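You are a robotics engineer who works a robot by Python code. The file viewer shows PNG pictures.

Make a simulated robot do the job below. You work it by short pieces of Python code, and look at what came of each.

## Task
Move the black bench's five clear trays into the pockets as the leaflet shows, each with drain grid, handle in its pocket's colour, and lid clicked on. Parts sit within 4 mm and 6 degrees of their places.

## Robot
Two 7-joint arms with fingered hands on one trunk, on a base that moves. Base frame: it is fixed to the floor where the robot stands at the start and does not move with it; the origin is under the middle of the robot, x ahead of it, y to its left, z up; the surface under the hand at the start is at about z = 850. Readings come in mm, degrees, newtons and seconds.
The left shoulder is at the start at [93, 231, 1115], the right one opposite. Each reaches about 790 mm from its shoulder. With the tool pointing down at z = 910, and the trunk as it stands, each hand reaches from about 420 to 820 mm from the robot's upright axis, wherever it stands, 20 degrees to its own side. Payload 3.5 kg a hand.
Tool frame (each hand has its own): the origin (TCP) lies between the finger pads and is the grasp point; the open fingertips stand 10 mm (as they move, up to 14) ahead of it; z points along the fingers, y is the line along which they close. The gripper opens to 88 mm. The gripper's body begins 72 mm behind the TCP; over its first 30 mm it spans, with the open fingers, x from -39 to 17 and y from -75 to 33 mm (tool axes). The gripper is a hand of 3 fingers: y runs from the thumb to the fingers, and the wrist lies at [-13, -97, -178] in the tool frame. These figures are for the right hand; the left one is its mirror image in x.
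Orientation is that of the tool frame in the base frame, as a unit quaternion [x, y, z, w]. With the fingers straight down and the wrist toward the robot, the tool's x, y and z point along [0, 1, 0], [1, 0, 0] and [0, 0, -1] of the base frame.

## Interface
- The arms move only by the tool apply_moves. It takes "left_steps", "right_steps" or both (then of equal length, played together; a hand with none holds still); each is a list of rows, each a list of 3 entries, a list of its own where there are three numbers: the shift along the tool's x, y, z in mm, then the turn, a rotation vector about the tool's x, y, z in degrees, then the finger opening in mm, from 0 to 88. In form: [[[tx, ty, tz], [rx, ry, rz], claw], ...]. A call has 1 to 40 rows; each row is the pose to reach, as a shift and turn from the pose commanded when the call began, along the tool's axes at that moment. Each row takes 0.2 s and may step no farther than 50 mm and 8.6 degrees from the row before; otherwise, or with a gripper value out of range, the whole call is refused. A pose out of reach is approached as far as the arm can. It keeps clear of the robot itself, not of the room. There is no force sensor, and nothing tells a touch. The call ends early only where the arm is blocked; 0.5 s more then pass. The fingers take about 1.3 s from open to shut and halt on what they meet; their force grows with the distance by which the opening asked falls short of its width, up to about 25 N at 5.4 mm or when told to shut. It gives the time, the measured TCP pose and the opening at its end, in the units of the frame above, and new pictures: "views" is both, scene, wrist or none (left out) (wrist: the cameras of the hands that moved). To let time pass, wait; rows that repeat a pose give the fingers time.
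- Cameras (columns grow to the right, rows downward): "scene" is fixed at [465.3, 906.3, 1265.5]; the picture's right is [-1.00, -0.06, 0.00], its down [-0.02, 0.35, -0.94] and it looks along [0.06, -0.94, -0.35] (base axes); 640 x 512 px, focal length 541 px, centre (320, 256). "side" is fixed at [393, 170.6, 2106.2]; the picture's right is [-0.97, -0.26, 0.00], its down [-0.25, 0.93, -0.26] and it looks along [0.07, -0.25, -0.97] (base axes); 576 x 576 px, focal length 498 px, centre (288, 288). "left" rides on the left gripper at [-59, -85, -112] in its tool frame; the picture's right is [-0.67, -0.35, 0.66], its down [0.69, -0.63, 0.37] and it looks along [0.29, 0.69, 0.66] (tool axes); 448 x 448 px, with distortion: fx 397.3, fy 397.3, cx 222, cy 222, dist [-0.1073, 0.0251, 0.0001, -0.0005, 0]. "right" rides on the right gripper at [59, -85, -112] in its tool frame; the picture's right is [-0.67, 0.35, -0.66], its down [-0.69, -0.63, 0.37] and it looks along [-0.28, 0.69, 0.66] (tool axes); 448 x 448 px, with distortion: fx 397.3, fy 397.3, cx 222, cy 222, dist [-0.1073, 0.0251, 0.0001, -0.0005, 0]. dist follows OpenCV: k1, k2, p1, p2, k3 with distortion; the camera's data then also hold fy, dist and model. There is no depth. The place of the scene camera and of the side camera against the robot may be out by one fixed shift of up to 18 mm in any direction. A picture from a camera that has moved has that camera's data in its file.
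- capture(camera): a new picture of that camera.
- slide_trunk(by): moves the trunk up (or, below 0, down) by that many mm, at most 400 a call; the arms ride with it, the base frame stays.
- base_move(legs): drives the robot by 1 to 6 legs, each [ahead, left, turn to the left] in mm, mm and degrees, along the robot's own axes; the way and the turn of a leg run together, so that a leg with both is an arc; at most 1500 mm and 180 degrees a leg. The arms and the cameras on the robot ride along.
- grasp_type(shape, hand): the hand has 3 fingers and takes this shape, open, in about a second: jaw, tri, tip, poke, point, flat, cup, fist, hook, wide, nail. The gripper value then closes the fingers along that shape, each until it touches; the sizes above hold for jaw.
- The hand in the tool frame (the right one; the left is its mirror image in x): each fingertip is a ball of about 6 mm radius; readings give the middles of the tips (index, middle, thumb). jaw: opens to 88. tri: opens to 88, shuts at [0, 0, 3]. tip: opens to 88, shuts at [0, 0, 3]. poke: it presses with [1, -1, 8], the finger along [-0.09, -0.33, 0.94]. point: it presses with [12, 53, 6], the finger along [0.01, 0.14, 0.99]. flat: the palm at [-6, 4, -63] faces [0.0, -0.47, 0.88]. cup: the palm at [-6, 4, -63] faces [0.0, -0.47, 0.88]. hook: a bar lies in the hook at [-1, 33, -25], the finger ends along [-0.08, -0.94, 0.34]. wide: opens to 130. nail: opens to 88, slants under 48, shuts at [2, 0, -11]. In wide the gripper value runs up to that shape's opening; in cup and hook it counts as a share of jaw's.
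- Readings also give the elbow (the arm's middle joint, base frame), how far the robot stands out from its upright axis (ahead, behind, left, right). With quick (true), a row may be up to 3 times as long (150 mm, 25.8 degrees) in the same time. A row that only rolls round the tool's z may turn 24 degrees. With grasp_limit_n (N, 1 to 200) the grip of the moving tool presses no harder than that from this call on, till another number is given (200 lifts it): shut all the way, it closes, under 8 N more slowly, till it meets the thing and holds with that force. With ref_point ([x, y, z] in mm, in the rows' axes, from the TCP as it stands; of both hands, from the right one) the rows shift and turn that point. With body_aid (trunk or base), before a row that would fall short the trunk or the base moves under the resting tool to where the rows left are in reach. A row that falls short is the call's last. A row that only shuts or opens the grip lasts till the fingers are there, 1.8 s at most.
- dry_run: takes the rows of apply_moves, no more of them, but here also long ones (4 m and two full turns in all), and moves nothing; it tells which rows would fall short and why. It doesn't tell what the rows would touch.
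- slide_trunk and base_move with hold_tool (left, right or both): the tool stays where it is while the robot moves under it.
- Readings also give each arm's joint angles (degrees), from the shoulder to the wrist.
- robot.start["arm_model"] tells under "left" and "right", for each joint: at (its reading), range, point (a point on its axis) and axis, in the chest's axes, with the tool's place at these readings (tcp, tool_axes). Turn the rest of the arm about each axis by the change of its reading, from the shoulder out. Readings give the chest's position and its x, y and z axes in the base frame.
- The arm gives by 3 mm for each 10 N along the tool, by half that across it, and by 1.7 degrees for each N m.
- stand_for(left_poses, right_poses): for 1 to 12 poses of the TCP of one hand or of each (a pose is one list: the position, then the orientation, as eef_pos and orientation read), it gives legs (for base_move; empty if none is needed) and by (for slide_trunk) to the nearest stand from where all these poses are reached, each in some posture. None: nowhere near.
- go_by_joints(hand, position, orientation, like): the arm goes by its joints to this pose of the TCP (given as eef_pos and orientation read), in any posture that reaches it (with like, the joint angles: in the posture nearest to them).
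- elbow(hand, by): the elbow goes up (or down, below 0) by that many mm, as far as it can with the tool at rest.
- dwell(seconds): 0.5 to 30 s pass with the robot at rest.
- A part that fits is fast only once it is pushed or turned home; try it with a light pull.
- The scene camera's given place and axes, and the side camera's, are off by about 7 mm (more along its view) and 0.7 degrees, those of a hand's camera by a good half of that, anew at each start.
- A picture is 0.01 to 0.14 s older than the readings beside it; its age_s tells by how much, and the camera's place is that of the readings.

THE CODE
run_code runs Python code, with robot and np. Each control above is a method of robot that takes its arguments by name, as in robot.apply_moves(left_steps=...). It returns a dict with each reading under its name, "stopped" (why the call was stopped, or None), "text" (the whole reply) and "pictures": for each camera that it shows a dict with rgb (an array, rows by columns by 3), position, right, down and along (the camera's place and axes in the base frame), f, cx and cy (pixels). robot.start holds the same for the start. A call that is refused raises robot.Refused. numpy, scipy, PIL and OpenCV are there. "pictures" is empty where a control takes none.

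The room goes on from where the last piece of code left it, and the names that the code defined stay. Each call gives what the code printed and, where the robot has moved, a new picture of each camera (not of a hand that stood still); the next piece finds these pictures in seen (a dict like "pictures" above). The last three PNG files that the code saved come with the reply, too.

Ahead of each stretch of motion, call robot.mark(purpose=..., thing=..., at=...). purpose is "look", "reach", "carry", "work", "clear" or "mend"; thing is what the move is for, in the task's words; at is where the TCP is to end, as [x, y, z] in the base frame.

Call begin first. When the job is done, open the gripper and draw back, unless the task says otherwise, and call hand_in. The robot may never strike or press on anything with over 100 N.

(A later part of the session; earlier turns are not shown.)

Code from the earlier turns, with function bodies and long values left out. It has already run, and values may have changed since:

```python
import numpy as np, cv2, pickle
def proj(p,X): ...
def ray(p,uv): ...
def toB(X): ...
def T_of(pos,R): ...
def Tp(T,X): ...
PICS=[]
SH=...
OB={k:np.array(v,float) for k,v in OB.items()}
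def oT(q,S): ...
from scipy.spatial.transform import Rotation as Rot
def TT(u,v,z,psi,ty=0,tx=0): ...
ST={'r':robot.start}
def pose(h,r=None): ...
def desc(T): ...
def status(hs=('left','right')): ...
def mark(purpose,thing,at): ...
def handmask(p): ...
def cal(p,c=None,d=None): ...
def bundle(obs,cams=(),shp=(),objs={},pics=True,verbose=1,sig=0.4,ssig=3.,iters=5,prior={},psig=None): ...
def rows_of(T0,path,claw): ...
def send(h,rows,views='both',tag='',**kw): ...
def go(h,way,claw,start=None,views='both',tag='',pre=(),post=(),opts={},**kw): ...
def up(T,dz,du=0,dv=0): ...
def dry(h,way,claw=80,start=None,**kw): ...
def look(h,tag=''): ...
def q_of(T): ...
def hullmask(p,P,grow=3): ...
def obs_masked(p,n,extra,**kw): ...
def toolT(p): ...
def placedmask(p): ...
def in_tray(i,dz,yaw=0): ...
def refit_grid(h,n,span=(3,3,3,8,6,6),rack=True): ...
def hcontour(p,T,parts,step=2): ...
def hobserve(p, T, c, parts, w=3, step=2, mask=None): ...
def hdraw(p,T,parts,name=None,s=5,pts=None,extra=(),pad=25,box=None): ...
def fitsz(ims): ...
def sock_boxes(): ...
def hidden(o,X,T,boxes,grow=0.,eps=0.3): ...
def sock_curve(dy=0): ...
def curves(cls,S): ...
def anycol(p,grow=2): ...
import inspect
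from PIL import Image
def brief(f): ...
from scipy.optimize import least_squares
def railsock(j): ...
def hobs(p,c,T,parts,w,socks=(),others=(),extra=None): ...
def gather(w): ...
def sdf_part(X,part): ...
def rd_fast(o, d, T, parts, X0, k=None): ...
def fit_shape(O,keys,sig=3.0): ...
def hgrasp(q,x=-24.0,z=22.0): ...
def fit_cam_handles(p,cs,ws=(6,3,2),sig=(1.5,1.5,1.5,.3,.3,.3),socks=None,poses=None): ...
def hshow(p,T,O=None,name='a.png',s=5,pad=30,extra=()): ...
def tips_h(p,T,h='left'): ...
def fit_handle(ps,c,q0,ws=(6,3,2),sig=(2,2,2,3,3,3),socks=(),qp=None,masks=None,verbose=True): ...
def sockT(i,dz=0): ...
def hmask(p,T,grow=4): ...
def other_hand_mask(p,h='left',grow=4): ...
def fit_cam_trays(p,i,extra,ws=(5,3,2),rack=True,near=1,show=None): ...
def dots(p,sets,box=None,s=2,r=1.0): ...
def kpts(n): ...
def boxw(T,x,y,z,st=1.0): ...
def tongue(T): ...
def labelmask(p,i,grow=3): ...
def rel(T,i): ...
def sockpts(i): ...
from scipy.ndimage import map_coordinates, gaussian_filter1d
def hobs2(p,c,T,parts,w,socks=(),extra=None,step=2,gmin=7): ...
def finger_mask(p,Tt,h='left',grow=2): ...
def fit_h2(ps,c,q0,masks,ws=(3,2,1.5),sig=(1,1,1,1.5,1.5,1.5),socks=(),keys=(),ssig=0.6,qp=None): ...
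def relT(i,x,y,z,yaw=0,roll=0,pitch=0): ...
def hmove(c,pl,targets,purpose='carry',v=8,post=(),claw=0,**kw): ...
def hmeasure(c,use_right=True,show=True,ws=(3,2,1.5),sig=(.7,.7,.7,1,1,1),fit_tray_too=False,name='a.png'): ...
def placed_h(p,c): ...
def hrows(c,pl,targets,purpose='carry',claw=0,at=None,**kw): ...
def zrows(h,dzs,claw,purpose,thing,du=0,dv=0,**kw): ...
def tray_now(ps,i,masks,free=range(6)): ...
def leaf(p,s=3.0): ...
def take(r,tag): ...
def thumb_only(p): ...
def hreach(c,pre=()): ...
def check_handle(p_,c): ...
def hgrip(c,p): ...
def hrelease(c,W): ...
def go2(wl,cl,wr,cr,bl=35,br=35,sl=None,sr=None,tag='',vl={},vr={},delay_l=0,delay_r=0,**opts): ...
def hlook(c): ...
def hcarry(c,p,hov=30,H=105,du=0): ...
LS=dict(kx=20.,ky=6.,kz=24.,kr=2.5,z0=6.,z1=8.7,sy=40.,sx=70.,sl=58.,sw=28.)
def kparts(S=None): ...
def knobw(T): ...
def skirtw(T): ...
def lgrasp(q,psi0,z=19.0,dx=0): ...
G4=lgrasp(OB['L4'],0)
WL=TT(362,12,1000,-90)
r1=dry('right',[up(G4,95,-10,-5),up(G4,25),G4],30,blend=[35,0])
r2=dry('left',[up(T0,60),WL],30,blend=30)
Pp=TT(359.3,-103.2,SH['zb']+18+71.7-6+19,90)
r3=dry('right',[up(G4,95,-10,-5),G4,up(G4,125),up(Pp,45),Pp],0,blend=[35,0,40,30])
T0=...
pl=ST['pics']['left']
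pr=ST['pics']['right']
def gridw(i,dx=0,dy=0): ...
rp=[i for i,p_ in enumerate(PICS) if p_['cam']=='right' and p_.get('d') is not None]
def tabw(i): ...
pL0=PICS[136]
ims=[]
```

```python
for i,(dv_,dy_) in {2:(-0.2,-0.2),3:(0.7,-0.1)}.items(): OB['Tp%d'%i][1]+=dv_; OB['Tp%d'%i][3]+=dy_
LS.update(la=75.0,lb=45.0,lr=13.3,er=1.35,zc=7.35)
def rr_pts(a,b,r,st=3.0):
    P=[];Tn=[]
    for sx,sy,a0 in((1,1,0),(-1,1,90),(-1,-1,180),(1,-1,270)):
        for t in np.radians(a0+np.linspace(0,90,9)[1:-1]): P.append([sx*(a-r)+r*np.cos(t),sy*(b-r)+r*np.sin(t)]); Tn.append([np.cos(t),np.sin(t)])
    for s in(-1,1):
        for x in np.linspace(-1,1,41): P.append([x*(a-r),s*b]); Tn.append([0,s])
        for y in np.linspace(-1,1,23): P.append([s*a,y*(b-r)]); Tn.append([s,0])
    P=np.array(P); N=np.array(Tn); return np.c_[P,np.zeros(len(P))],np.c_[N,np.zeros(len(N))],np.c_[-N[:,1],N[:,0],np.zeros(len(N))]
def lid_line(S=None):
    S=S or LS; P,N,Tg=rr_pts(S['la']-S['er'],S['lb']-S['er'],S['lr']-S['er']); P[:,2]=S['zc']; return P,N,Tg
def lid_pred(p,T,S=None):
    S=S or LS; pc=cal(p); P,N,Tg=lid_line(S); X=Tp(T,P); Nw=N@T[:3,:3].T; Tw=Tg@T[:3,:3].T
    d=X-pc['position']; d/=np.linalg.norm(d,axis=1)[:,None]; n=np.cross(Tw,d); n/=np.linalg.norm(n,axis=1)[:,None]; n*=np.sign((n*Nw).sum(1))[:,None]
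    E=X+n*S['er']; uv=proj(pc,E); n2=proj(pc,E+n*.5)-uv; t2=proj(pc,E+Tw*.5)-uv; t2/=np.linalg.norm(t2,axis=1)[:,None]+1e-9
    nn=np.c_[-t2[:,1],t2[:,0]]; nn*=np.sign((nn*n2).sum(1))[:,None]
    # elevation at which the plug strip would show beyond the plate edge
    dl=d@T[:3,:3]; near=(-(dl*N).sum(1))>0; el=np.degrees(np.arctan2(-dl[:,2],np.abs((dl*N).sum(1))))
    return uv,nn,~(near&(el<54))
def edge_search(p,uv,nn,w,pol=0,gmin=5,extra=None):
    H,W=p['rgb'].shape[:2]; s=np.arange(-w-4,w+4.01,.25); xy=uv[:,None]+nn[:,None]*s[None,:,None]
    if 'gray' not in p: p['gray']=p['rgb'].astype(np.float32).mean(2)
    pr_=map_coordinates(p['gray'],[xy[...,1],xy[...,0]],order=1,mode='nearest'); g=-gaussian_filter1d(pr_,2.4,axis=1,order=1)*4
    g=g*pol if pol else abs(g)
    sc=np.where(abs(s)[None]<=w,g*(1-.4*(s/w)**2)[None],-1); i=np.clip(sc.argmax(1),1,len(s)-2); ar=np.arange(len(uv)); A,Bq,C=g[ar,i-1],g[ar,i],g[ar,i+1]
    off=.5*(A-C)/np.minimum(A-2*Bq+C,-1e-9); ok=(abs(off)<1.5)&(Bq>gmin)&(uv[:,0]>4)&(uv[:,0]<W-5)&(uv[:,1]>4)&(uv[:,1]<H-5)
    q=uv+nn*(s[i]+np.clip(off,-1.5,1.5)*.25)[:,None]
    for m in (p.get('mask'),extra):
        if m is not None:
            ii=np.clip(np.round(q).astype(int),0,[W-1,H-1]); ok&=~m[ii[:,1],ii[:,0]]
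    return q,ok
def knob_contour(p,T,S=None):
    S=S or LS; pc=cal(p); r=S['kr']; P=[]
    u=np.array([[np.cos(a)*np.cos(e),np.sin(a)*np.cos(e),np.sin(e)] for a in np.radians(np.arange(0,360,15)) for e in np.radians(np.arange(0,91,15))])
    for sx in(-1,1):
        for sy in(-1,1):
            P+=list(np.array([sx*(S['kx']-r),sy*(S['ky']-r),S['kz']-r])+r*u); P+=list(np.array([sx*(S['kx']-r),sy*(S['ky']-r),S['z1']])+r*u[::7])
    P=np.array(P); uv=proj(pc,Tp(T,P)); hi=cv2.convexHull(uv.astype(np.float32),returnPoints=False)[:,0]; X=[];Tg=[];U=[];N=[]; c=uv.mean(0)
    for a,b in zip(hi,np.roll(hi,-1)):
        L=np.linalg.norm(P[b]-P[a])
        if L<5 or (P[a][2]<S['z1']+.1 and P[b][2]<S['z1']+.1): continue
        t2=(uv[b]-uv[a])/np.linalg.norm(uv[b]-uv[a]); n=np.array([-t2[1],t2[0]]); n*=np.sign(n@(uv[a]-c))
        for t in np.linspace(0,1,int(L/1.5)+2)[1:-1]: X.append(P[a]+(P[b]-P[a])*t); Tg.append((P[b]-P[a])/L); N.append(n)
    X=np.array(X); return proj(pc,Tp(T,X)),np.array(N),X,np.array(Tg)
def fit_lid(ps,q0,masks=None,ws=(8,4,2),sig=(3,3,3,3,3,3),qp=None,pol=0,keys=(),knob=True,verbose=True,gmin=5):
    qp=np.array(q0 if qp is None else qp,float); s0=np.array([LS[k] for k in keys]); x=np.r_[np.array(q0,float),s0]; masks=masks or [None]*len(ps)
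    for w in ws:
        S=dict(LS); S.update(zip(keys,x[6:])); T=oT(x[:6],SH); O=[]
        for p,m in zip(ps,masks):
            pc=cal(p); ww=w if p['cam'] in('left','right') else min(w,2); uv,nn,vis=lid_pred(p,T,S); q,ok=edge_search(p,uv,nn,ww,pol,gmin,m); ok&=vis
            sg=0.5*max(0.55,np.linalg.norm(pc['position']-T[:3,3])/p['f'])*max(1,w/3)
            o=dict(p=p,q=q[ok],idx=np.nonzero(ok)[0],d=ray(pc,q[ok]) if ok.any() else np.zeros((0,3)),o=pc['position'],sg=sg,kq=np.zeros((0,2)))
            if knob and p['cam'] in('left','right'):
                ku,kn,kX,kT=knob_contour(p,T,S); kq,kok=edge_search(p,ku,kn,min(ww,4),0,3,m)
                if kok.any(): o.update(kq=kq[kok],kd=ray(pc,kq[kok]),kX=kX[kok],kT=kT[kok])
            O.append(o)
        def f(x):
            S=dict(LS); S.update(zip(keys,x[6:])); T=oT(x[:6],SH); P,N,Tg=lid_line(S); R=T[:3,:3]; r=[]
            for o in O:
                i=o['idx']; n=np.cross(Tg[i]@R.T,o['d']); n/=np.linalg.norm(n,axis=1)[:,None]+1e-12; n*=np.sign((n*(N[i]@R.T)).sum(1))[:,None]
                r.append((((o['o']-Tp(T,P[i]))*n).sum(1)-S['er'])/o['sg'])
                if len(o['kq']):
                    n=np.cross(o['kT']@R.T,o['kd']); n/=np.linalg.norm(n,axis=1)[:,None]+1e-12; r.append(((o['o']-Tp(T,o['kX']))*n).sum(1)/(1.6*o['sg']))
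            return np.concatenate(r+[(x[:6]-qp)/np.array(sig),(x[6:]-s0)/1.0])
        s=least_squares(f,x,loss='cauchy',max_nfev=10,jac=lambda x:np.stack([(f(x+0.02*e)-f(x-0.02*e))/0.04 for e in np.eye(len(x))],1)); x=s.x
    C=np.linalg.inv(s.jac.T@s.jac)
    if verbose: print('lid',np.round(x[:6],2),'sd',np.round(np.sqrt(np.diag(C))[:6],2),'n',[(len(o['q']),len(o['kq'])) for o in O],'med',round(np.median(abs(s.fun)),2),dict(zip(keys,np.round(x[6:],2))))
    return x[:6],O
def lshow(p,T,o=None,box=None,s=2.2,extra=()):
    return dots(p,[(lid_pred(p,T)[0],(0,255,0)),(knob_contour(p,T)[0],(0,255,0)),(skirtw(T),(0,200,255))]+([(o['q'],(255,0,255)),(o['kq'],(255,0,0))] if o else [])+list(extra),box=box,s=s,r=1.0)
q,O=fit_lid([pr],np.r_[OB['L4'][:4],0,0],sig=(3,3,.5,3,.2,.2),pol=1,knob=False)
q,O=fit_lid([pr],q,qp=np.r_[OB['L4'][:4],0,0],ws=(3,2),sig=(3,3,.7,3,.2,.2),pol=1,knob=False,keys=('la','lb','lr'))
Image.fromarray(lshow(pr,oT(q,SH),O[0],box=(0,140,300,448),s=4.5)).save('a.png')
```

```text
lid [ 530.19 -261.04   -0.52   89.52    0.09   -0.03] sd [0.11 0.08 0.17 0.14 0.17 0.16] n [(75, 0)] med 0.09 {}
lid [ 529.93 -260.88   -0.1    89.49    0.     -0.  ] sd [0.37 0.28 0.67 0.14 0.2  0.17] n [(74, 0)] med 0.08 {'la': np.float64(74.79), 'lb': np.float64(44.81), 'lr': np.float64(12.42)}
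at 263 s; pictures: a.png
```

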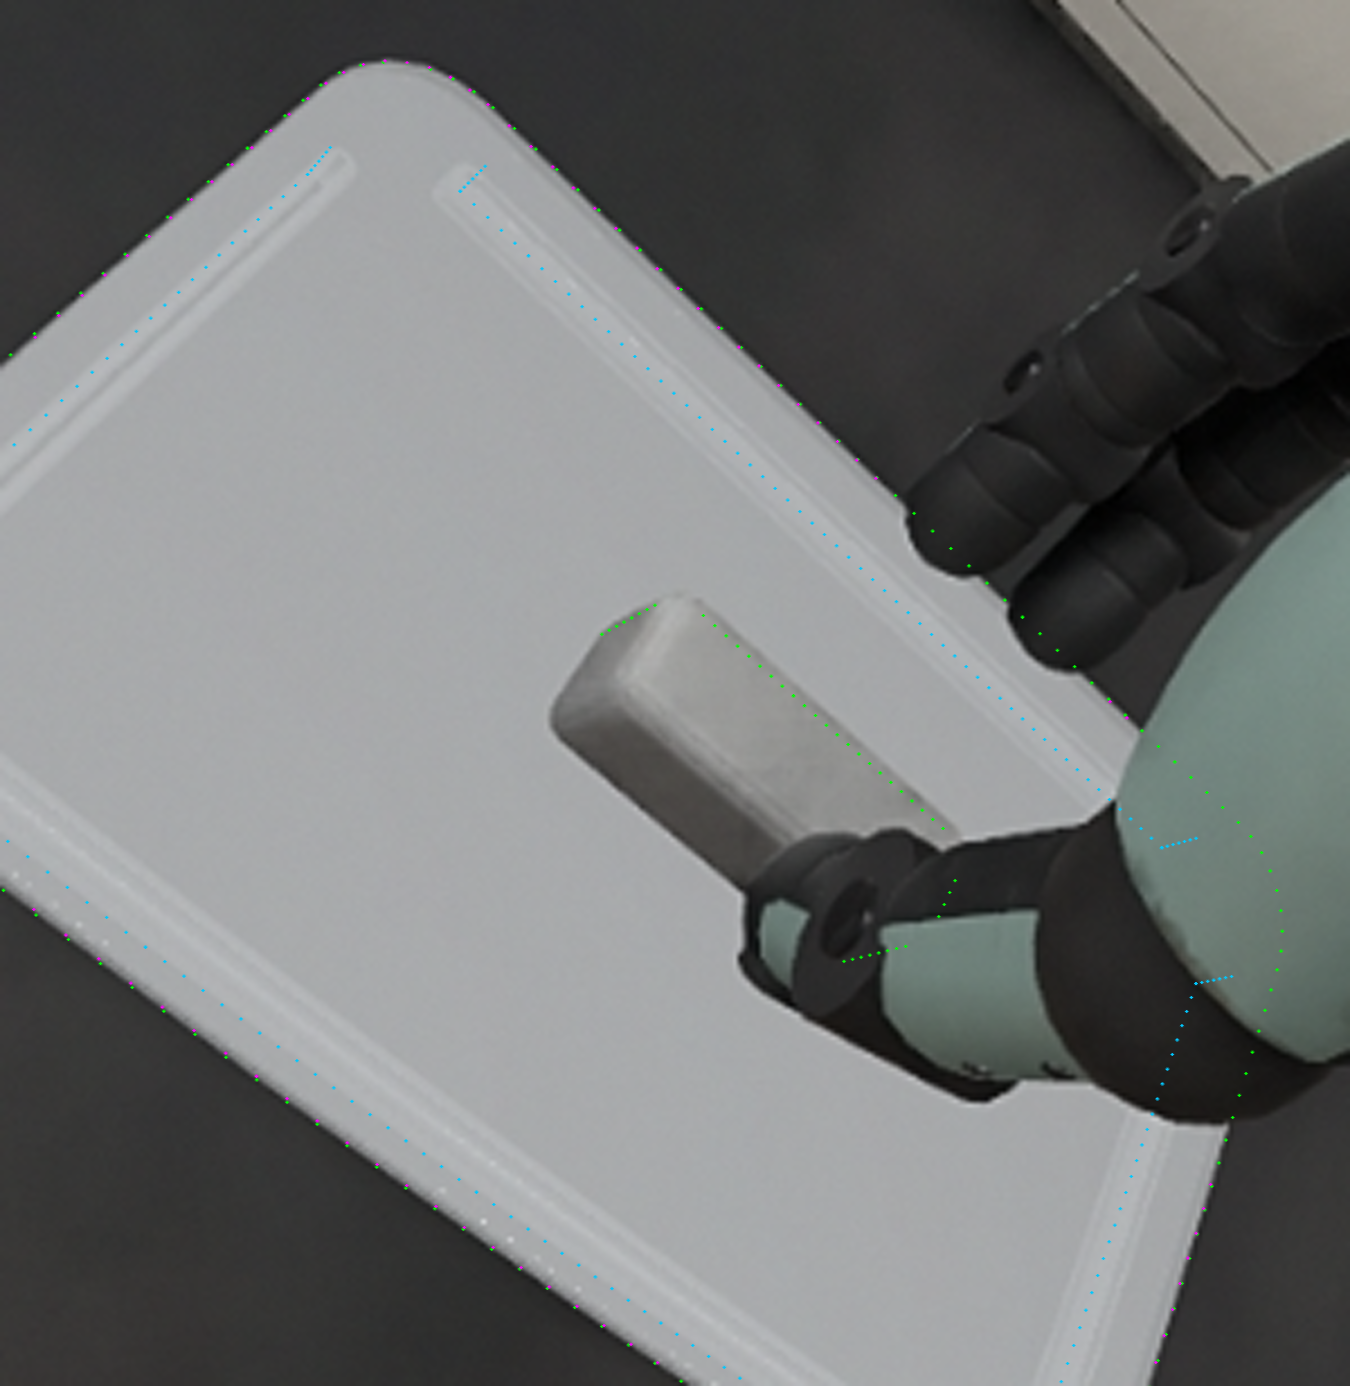

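```python
LS.update(la=74.85,lb=44.85,lr=12.5,kz=24.7,sl=60,sw=30)
LH={}
def tips_l(p,T,h):
    X=np.array(ST['r'][h+'_fingertips'],float); D=np.linalg.inv(T)@toolT(p)
    print('TCP in lid',np.round(D[:3,3],1),'tips',np.round(Tp(D,X),1).tolist(),'gap',ST['r'][h+'_finger_gap'])
def lid_see(h,n,ws=(8,4,2)):
    p=ST['pics'][h]; q0=np.r_[OB[n][:2],0,OB[n][3],0,0]
    q,O=fit_lid([p],q0,sig=(5,5,1.5,3,.25,.25),pol=1,knob=False,ws=ws); OB[n]=q; tips_l(p,oT(q,SH),h)
    Image.fromarray(lshow(p,oT(q,SH),O[0])).save('a.png'); return p
def lid_grip(h,n,p,psi0,ty=0):
    q=OB[n]; G=up(lgrasp(q,psi0),q[2]+0.3); g=ST['r'][h+'_finger_gap']
    mark('reach','lid',G[:3,3])
    go(h,[G],30,start=toolT(p),v=14,v0=8,v1=6,post=[0,0,0],opts=dict(grasp_limit_n=10),tag=n+' gripped')
    p=ST['pics'][h]; q,O=fit_lid([p],q,sig=(2,2,1.5,3,1,1),pol=1,knob=False); OB[n]=q; tips_l(p,oT(q,SH),h)
    LH[h]=np.linalg.inv(toolT(p))@oT(q,SH); Image.fromarray(lshow(p,oT(q,SH),O[0])).save('a.png'); return p
p=lid_see('right','L4'); p=lid_grip('right','L4',p,0)
```

```text
lid [ 529.99 -260.93   -0.22   89.49    0.01   -0.01] sd [0.1  0.08 0.16 0.15 0.16 0.17] n [(74, 0)] med 0.08 {}
TCP in lid [-0.7 -1.1 44.8] tips [[3.2, -21.3, 39.8], [-11.2, -21.7, 40.5], [-1.1, 20.3, 41.7]] gap 28.3
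6 rows; end uvz [ 531.  -260.2  868.9] psi -0.74 zaxis [ 0.006 -0.002 -1.   ] gap 7.8 | err [1.  0.8 0.8] 0.43 deg q [ 42.  29. -22.  62.  48. -65.  34.]
lid [ 527.01 -261.41   -0.24   89.31    0.01    0.01] sd [0.21 0.08 0.29 0.18 0.36 0.29] n [(69, 0)] med 0.06 {}
TCP in lid [ 0.9 -4.2 21.2] tips [[5.7, -14.7, 16.5], [-9.2, -10.6, 16.9], [0.9, 13.0, 18.2]] gap 7.8
at 265 s; pictures: scene, right, side, a.png
```

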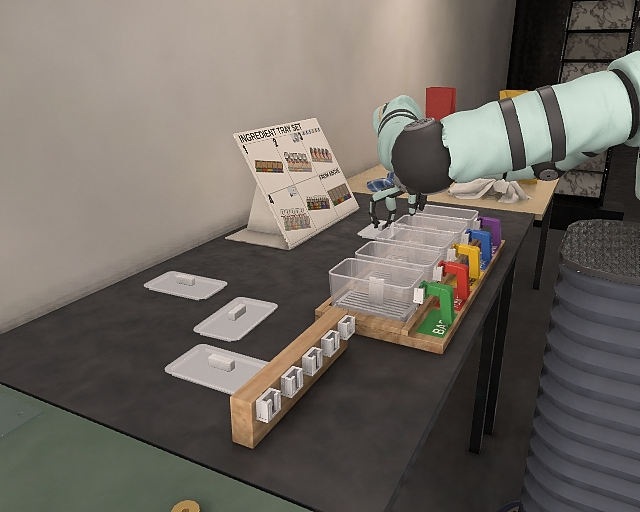

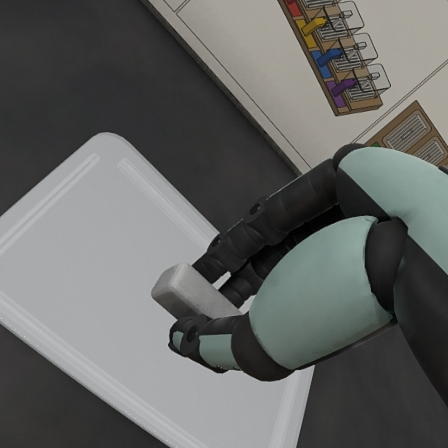

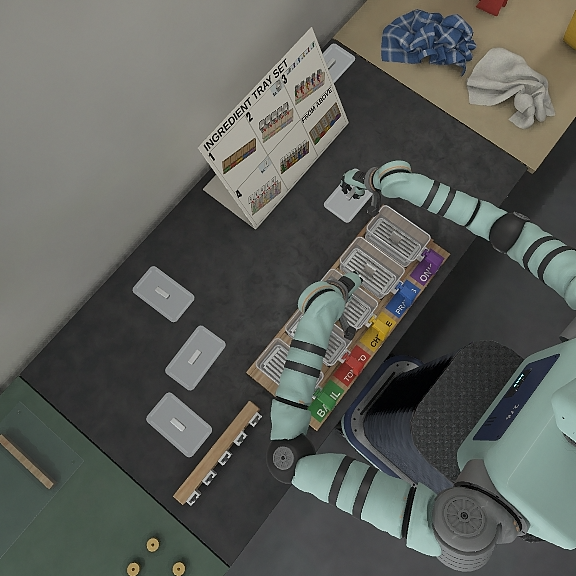

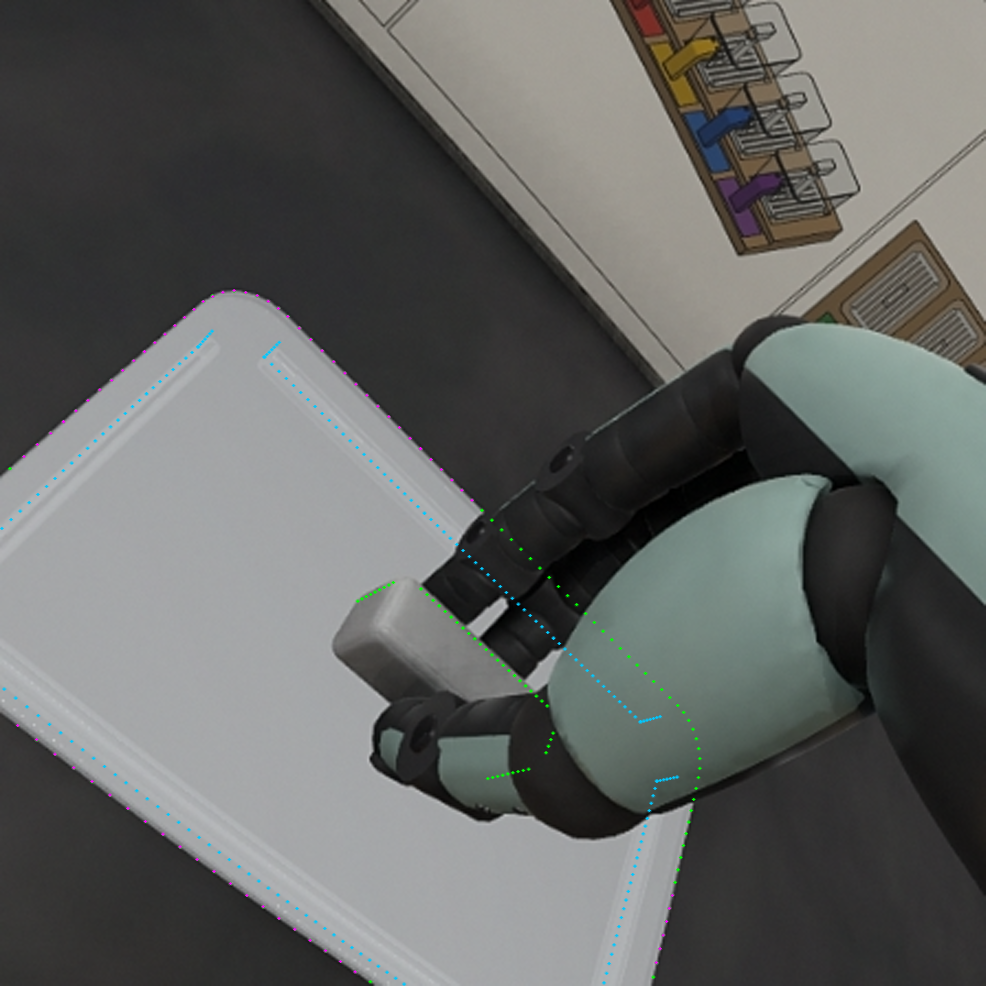

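```python
def lidT(i,x=0,y=0,z=0,yaw=0,roll=0,pitch=0,flip=False,base=None):
    T=(oT(OB['Tp%d'%i],SH) if base is None else base)@T_of([x,y,SH['tH']+1.6-LS['z0']+z],Rot.from_euler('ZXY',[yaw,roll,pitch],degrees=True).as_matrix())
    return T@T_of([0,0,0],Rot.from_euler('z',180,degrees=True).as_matrix()) if flip else T
def lid_lift(h,n,p,i,flip,dz=60):
    Tt=toolT(p); mark('carry','lid',(lidT(i,flip=flip)@np.linalg.inv(LH[h]))[:3,3])
    go(h,[up(Tt,dz)],0,start=Tt,v=30,v0=7,v1=14,tag=n+' lifted'); p=ST['pics'][h]
    q,O=fit_lid([p],q_of(toolT(p)@LH[h]),ws=(14,8,4,2),sig=(3,3,3,5,5,5),pol=1,knob=False); OB[n]=q; tips_l(p,oT(q,SH),h)
    LH[h]=np.linalg.inv(toolT(p))@oT(q,SH); Image.fromarray(lshow(p,oT(q,SH),O[0])).save('a.png'); return p
print(desc(lidT(3,flip=True)@np.linalg.inv(LH['right'])))
p=lid_lift('right','L4',p,3,True)
```

```text
uvz [358.4 -98.3 954.1] psi 89.56 zaxis [ 0.001  0.006 -1.   ]
4 rows; end uvz [ 530.1 -261.1  927.7] psi -0.58 zaxis [ 0.001 -0.003 -1.   ] gap 7.7 | err [-1.1 -0.6 -2.5] 0.34 deg q [ 43.  32. -20.  71.  53. -77.  39.]
lid [ 526.98 -261.53   58.23   88.03    1.08   -0.93] sd [0.24 0.08 0.31 0.17 0.37 0.31] n [(72, 0)] med 0.06 {}
TCP in lid [ 0.6 -2.9 20.6] tips [[6.3, -10.5, 15.7], [-8.3, -9.5, 17.2], [0.1, 11.0, 18.0]] gap 7.7
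at 267 s; pictures: scene, right, side, a.png
```

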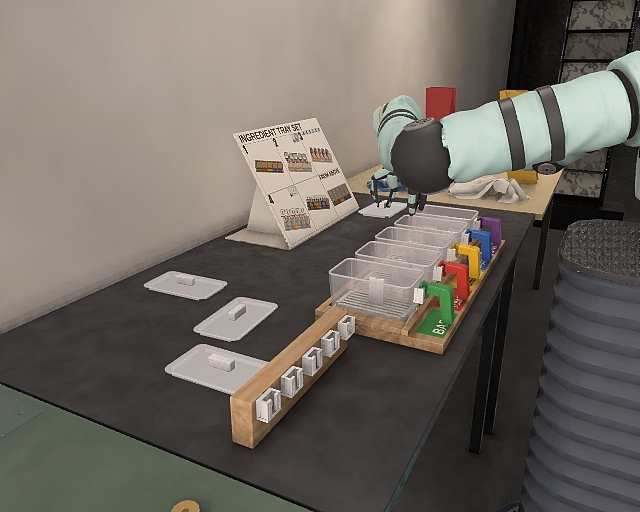

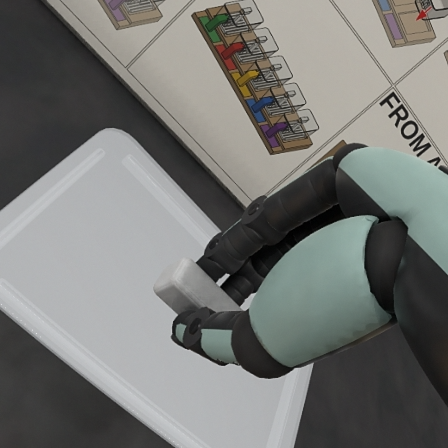

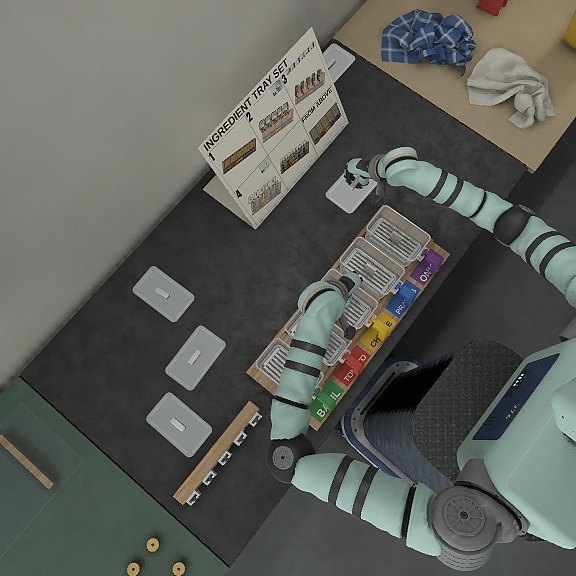

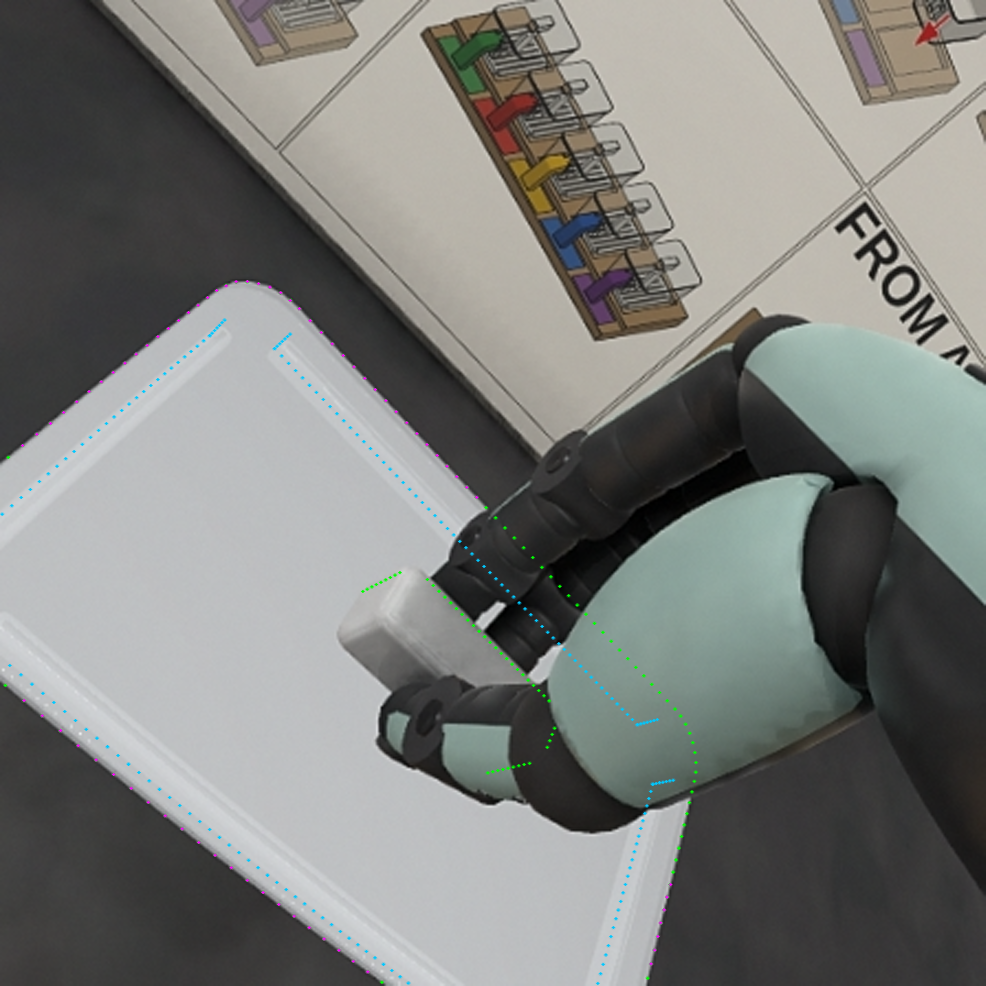

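```python
def lid_carry(h,n,p,i,flip,mid=(),hov=17,H=38,rise=None):
    Tt=toolT(p); Hi=np.linalg.inv(LH[h]); zt=(lidT(i,z=H,flip=flip)@Hi)[2,3]
    way=[up(Tt,zt-Tt[2,3])]+list(mid)+[lidT(i,z=H,flip=flip)@Hi,lidT(i,z=hov,flip=flip)@Hi]; fin=lidT(i,flip=flip)@Hi; bl=[22]+[60]*len(mid)+[18]
    r=dry(h,way+[fin],0,blend=bl+[0]); print(desc(fin))
    if 'every row' not in r['text']: return False
    mark('carry','lid',fin[:3,3]); go(h,way,0,start=Tt,blend=bl,v=40,w=7.5,v0=12,v1=7,tag=n+' over tray'); return True
if lid_carry('right','L4',p,3,True):
    pr=ST['pics']['right']; pl=look('left'); status()
    Image.fromarray(fitsz([pl['rgb'],pr['rgb']])).resize((1792,896),Image.LANCZOS).save('b.png')
```

```text
dry 16 rows: every row is in reach
uvz [358.7 -99.6 953.5] psi 90.96 zaxis [ 0.019  0.019 -1.   ]
16 rows; end uvz [358.4 -97.8 969.4] psi 91.02 zaxis [ 0.016  0.022 -1.   ] gap 6.8 | err [-0.3  1.8 -1.1] 0.26 deg q [  39.   34.  -25.   96.  112. -105.  -18.]
t 270.3 stand [-84.8  45.2  -2.9] chest [-69.5, 80.0, 1249.4] trunk [-325.0, 130.0]
left uvz [ 361.3   11.9 1000.6] psi -90.04 zaxis [-0.004 -0.003 -1.   ] gap 30.6 q [66.4, 35.7, -60.8, 93.9, 106.1, -70.3, -4.8] elbow [ 246.  366. 1168.]
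right uvz [358.4 -97.8 969.4] psi 91.02 zaxis [ 0.016  0.022 -1.   ] gap 6.8 q [38.7, 34.2, -25.0, 96.1, 111.5, -104.9, -17.9] elbow [ 131. -339. 1064.]
at 270 s; pictures: scene, right, side, b.png
```

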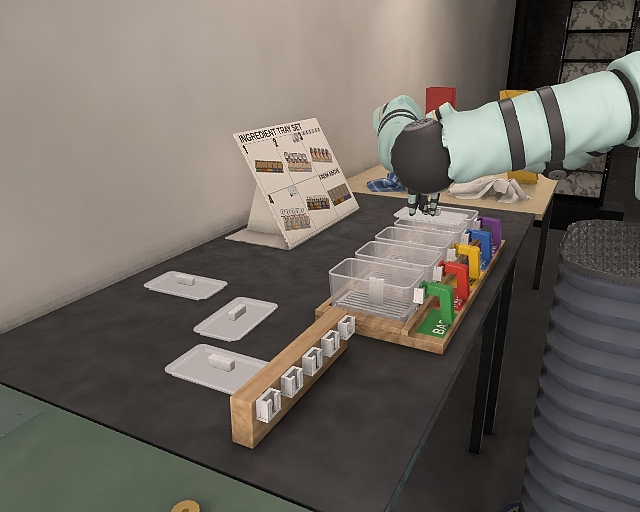

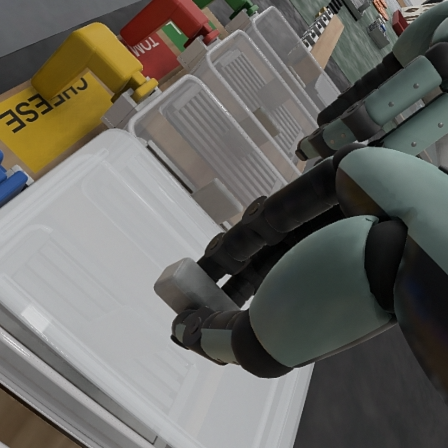

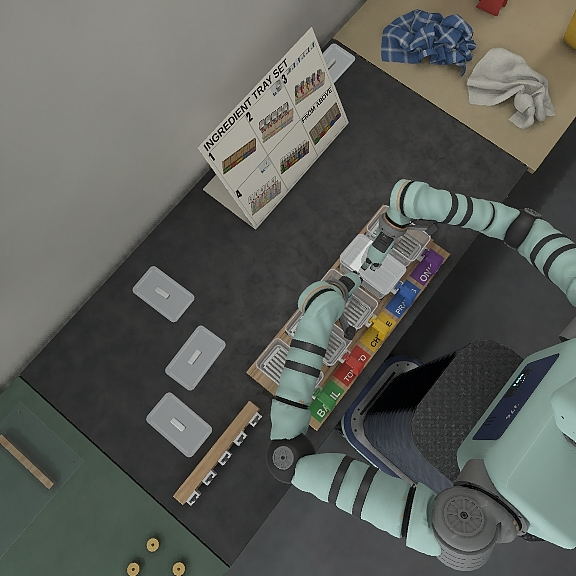

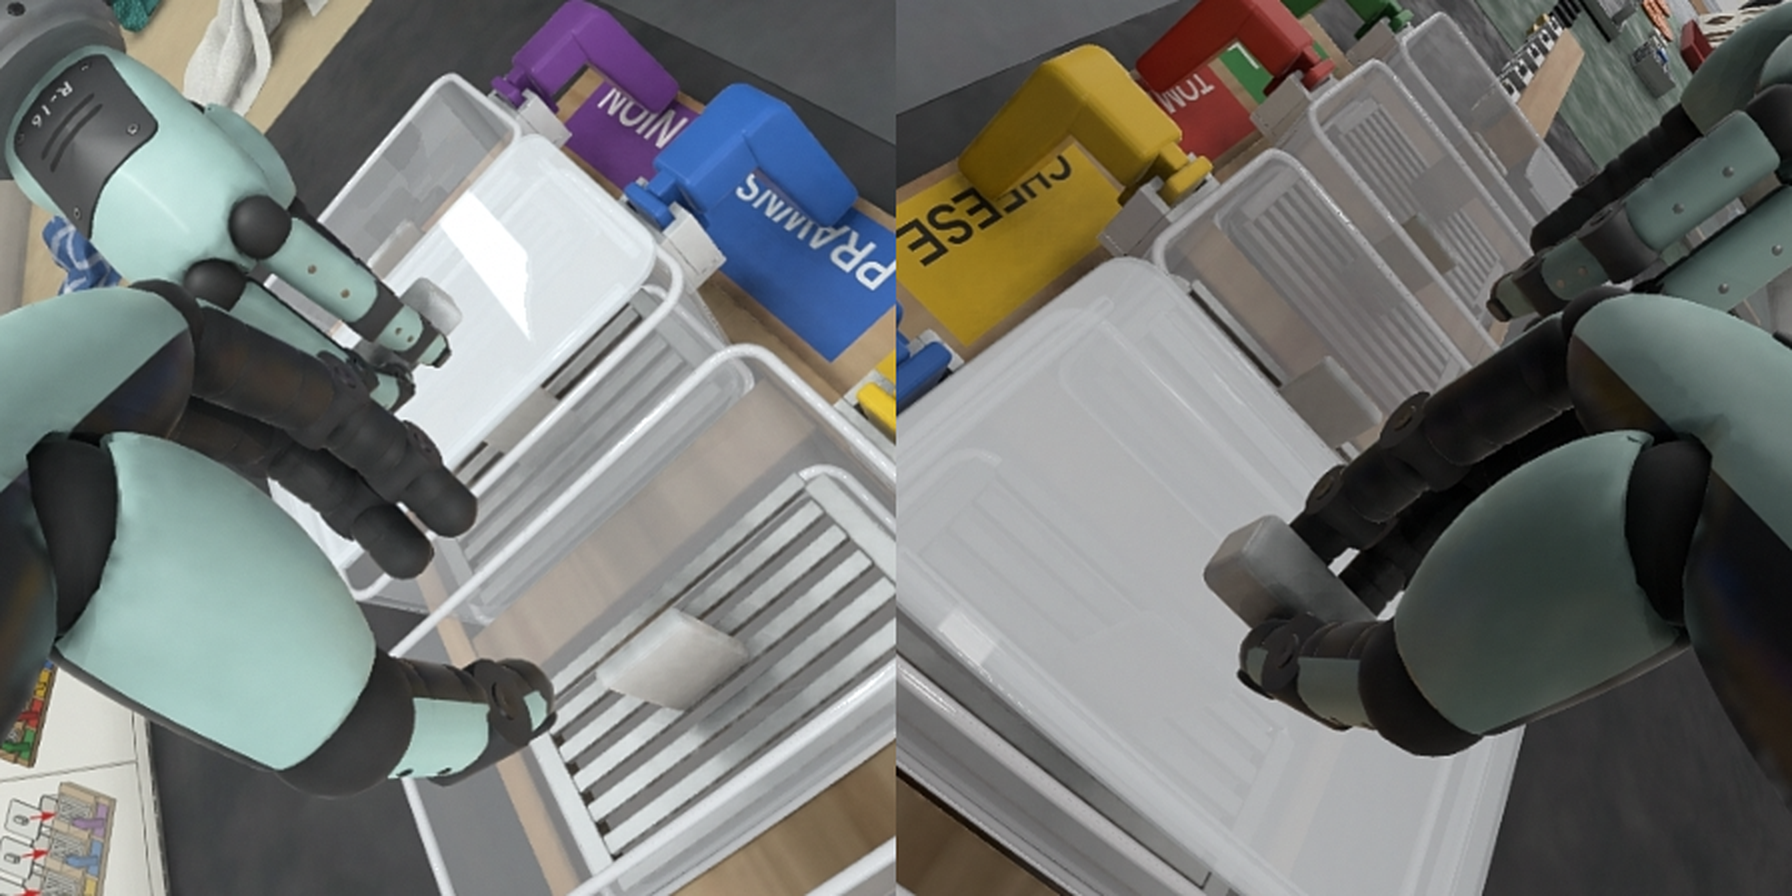

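```python
LIDON={}
def lidmask(p,T,grow=3):
    P,_,_=rr_pts(LS['la'],LS['lb'],LS['lr']); P=P[:28]; X=np.r_[P+[0,0,LS['z1']],P+[0,0,LS['z0']],P*[.94,.9,1]]
    Xw=Tp(T,X); cz=(Xw-cal(p)['position'])@np.asarray(cal(p)['along'])
    if cz.min()<15: return np.zeros(p['rgb'].shape[:2],bool)
    return hullmask(p,Xw,grow)|hullmask(p,knobw(T),grow)
def allmask(p,Tl=None):
    m=placed_h(p,None)
    if Tl is not None: m|=lidmask(p,Tl)
    for i,T in LIDON.items(): m|=lidmask(p,T)
    o='left' if p['cam']=='right' else 'right'
    if p['cam'] in('left','right'):
        To=pose(o); cz=(To[:3,3]-cal(p)['position'])@np.asarray(cal(p)['along'])
        if cz>120:
            try: m|=other_hand_mask(p,o)
            except Exception as e: print('mask',e)
    return m
def rim_obs(p,m,w,trays=range(5),rack=True):
    o=[]
    for j in trays: o+=obs_masked(p,'Tp%d'%j,m,w=w,only=['rim'])
    if rack: o+=obs_masked(p,'R',m|placedmask(p),w=w)
    return o
def lrel(T,i,flip):
    D=np.linalg.inv(lidT(i))@(T@T_of([0,0,0],Rot.from_euler('z',180,degrees=True).as_matrix()) if flip else T)
    return np.r_[D[:3,3],Rot.from_matrix(D[:3,:3]).as_euler('ZXY',degrees=True)]
def lmeasure(h,n,i,flip,other=True,free=(),ws=(5,3,2),name='a.png',sig=(1,1,1,1.5,1.5,1.5)):
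    p=ST['pics'][h]; ps=[p]+([look('left' if h=='right' else 'right')] if other else []); Tl=toolT(p)@LH[h]
    ms=[allmask(x,Tl) for x in ps]; near=[j for j in range(5) if abs(j-i)<=2]
    for w in (4,2.5,2):
        o=[y for x,m in zip(ps,ms) for y in rim_obs(x,m,w,near)]
        bundle(o,objs={'Tp%d'%j:[0,1,3] for j in free},pics=True,verbose=0,sig=max(.4,w/5),iters=3,prior={})
    for x in ps: print(x['cam'],'d',np.round(x['d'],2),[(y['name'],len(y['q'])) for y in o if y['p'] is x and len(y['q'])])
    Tl=toolT(p)@LH[h]; print('pred',np.round(lrel(Tl,i,flip),2))
    q,O=fit_lid([p],q_of(Tl),ws=ws,sig=sig,knob=False,gmin=3); print('own ',np.round(lrel(oT(q,SH),i,flip),2))
    if other:
        q,O=fit_lid(ps,q,masks=[None,other_hand_mask(ps[1],h)],qp=q_of(Tl),ws=ws[1:],sig=sig,knob=False,gmin=3); print('both',np.round(lrel(oT(q,SH),i,flip),2))
    T=oT(q,SH); OB[n]=q; LH[h]=np.linalg.inv(toolT(p))@T; ims=[]
    for x,oo in zip(ps,O):
        ex=[(kpts('Tp%d'%i)[:56],(255,255,0))]+[(y['q'],(255,128,0)) for y in o if y['p'] is x and len(y['q'])]
        if x is p: ims.append(lshow(x,T,oo,extra=ex))
        else:
            u=proj(cal(x),T[:3,3]); ims.append(lshow(x,T,oo,extra=ex,box=(u[0]-125,u[1]-125,u[0]+125,u[1]+125),s=3.94))
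    Image.fromarray(fitsz(ims)).save(name); return p,ps,T
print([np.round(OB['Tp%d'%j][[0,1,3]],2) for j in range(5)])
p,ps,Tl=lmeasure('right','L4',3,True,free=(1,2,3))
print([np.round(OB['Tp%d'%j][[0,1,3]],2) for j in range(5)])
```

```text
[array([360.95, 227.2 ,  -0.33]), array([359.  , 117.24,  -0.57]), array([361.36,   7.18,  -0.36]), array([ 359.29, -102.5 ,   -0.42]), array([ 357.39, -212.57,    0.16])]
right d [ 0.08 -0.02  0.37 -0.05 -0.   -0.07] [('Tp1', 31), ('Tp2', 20), ('Tp3', 7), ('R', 3)]
left d [-0.3   0.02  0.15 -0.12  0.08  0.01] [('Tp2', 34), ('Tp3', 14), ('Tp4', 17), ('R', 6)]
pred [ 0.66  1.88 16.08 -0.05  0.14  0.06]
lid [ 359.95 -100.07   99.19  178.2    -1.14    0.36] sd [0.11 0.35 0.4  0.25 0.49 0.42] n [(72, 0)] med 0.39 {}
own  [ 0.79  2.59 15.5  -1.5   1.13 -0.36]
lid [ 360.06 -100.81   99.9   178.18   -0.31   -0.36] sd [0.05 0.09 0.08 0.13 0.12 0.09] n [(67, 0), (49, 0)] med 0.21 {}
both [ 0.9   1.85 16.2  -1.53  0.31  0.36]
[array([360.95, 227.2 ,  -0.33]), array([358.77, 117.2 ,  -0.33]), array([361.49,   6.94,  -0.36]), array([ 359.15, -102.65,   -0.29]), array([ 357.39, -212.57,    0.16])]
at 270 s; pictures: a.png
```

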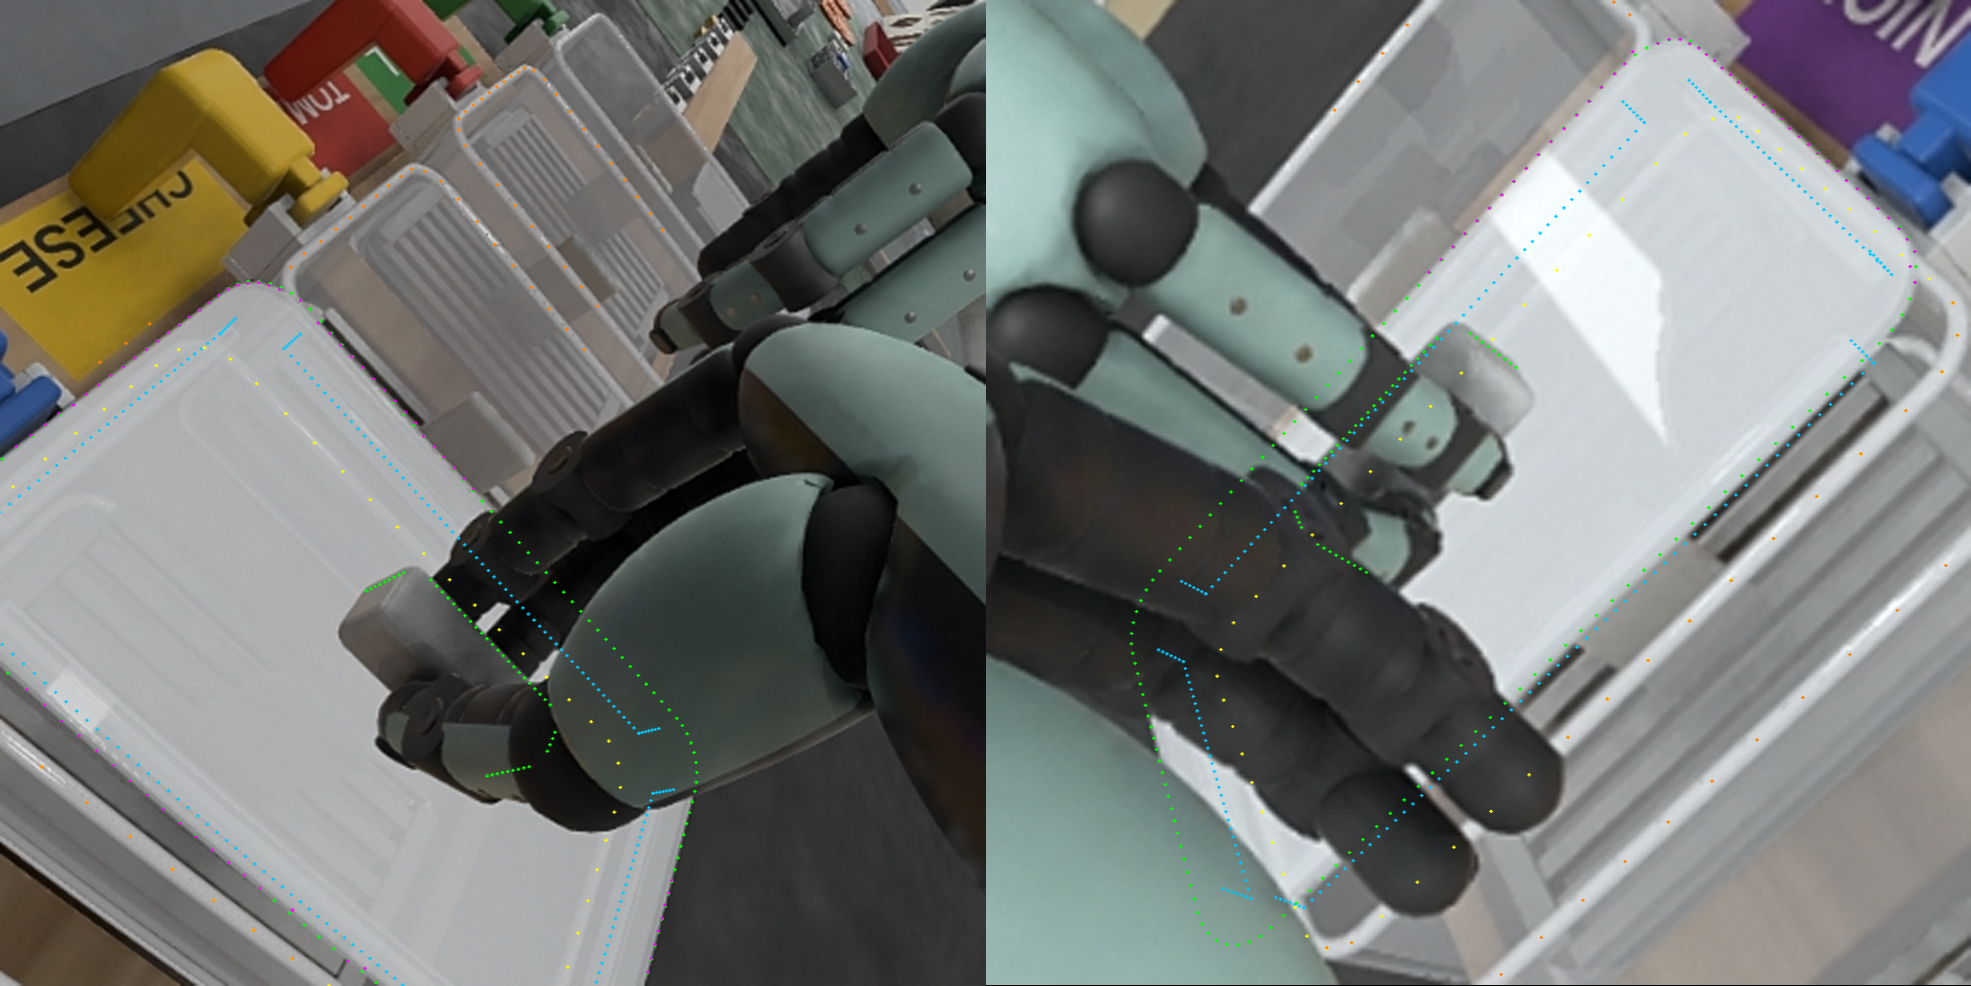

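```python
def lrows(h,p,targets,purpose='carry',at=None,claw=0,**kw):
    Hi=np.linalg.inv(LH[h]); way=[T@Hi for T in targets]
    mark(purpose,'lid',way[-1][:3,3] if at is None else at)
    r=send(h,rows_of(toolT(p),way,claw),tag='lid '+purpose,**kw); print(desc(pose(h)),'gap',ST['r'][h+'_finger_gap'],r['stopped']); return r
def lfin(h,i,flip): return (lidT(i,flip=flip)@np.linalg.inv(LH[h]))[:3,3]
lrows('right',p,[lidT(3,.3,.6,12,-.5,flip=True),lidT(3,z=8.8,flip=True)],at=lfin('right',3,True))
p,ps,Tl=lmeasure('right','L4',3,True,ws=(3,2.5,2))
```

```text
uvz [ 357.2 -100.2  963. ] psi 92.42 zaxis [ 0.019  0.017 -1.   ] gap 6.8 None
right d [ 0.16 -0.11  1.58 -0.05  0.03 -0.05] [('Tp1', 30), ('Tp2', 29), ('Tp3', 7)]
left d [-0.34 -0.06  0.18 -0.14  0.1   0.05] [('Tp2', 34), ('Tp3', 13), ('Tp4', 19), ('R', 6)]
pred [ 0.16 -0.49  8.82 -0.18 -0.01  0.15]
lid [ 359.16 -103.37   92.3   179.37    0.45    0.06] sd [0.09 0.23 0.29 0.17 0.33 0.28] n [(75, 0)] med 0.15 {}
own  [ 0.02 -0.72  8.61 -0.34 -0.45 -0.06]
lid [ 359.3  -103.56   92.59  179.62    0.76   -0.29] sd [0.06 0.09 0.09 0.12 0.12 0.1 ] n [(75, 0), (46, 0)] med 0.19 {}
both [ 0.15 -0.91  8.89 -0.08 -0.76  0.29]
at 271 s; pictures: scene, right, side, a.png
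```

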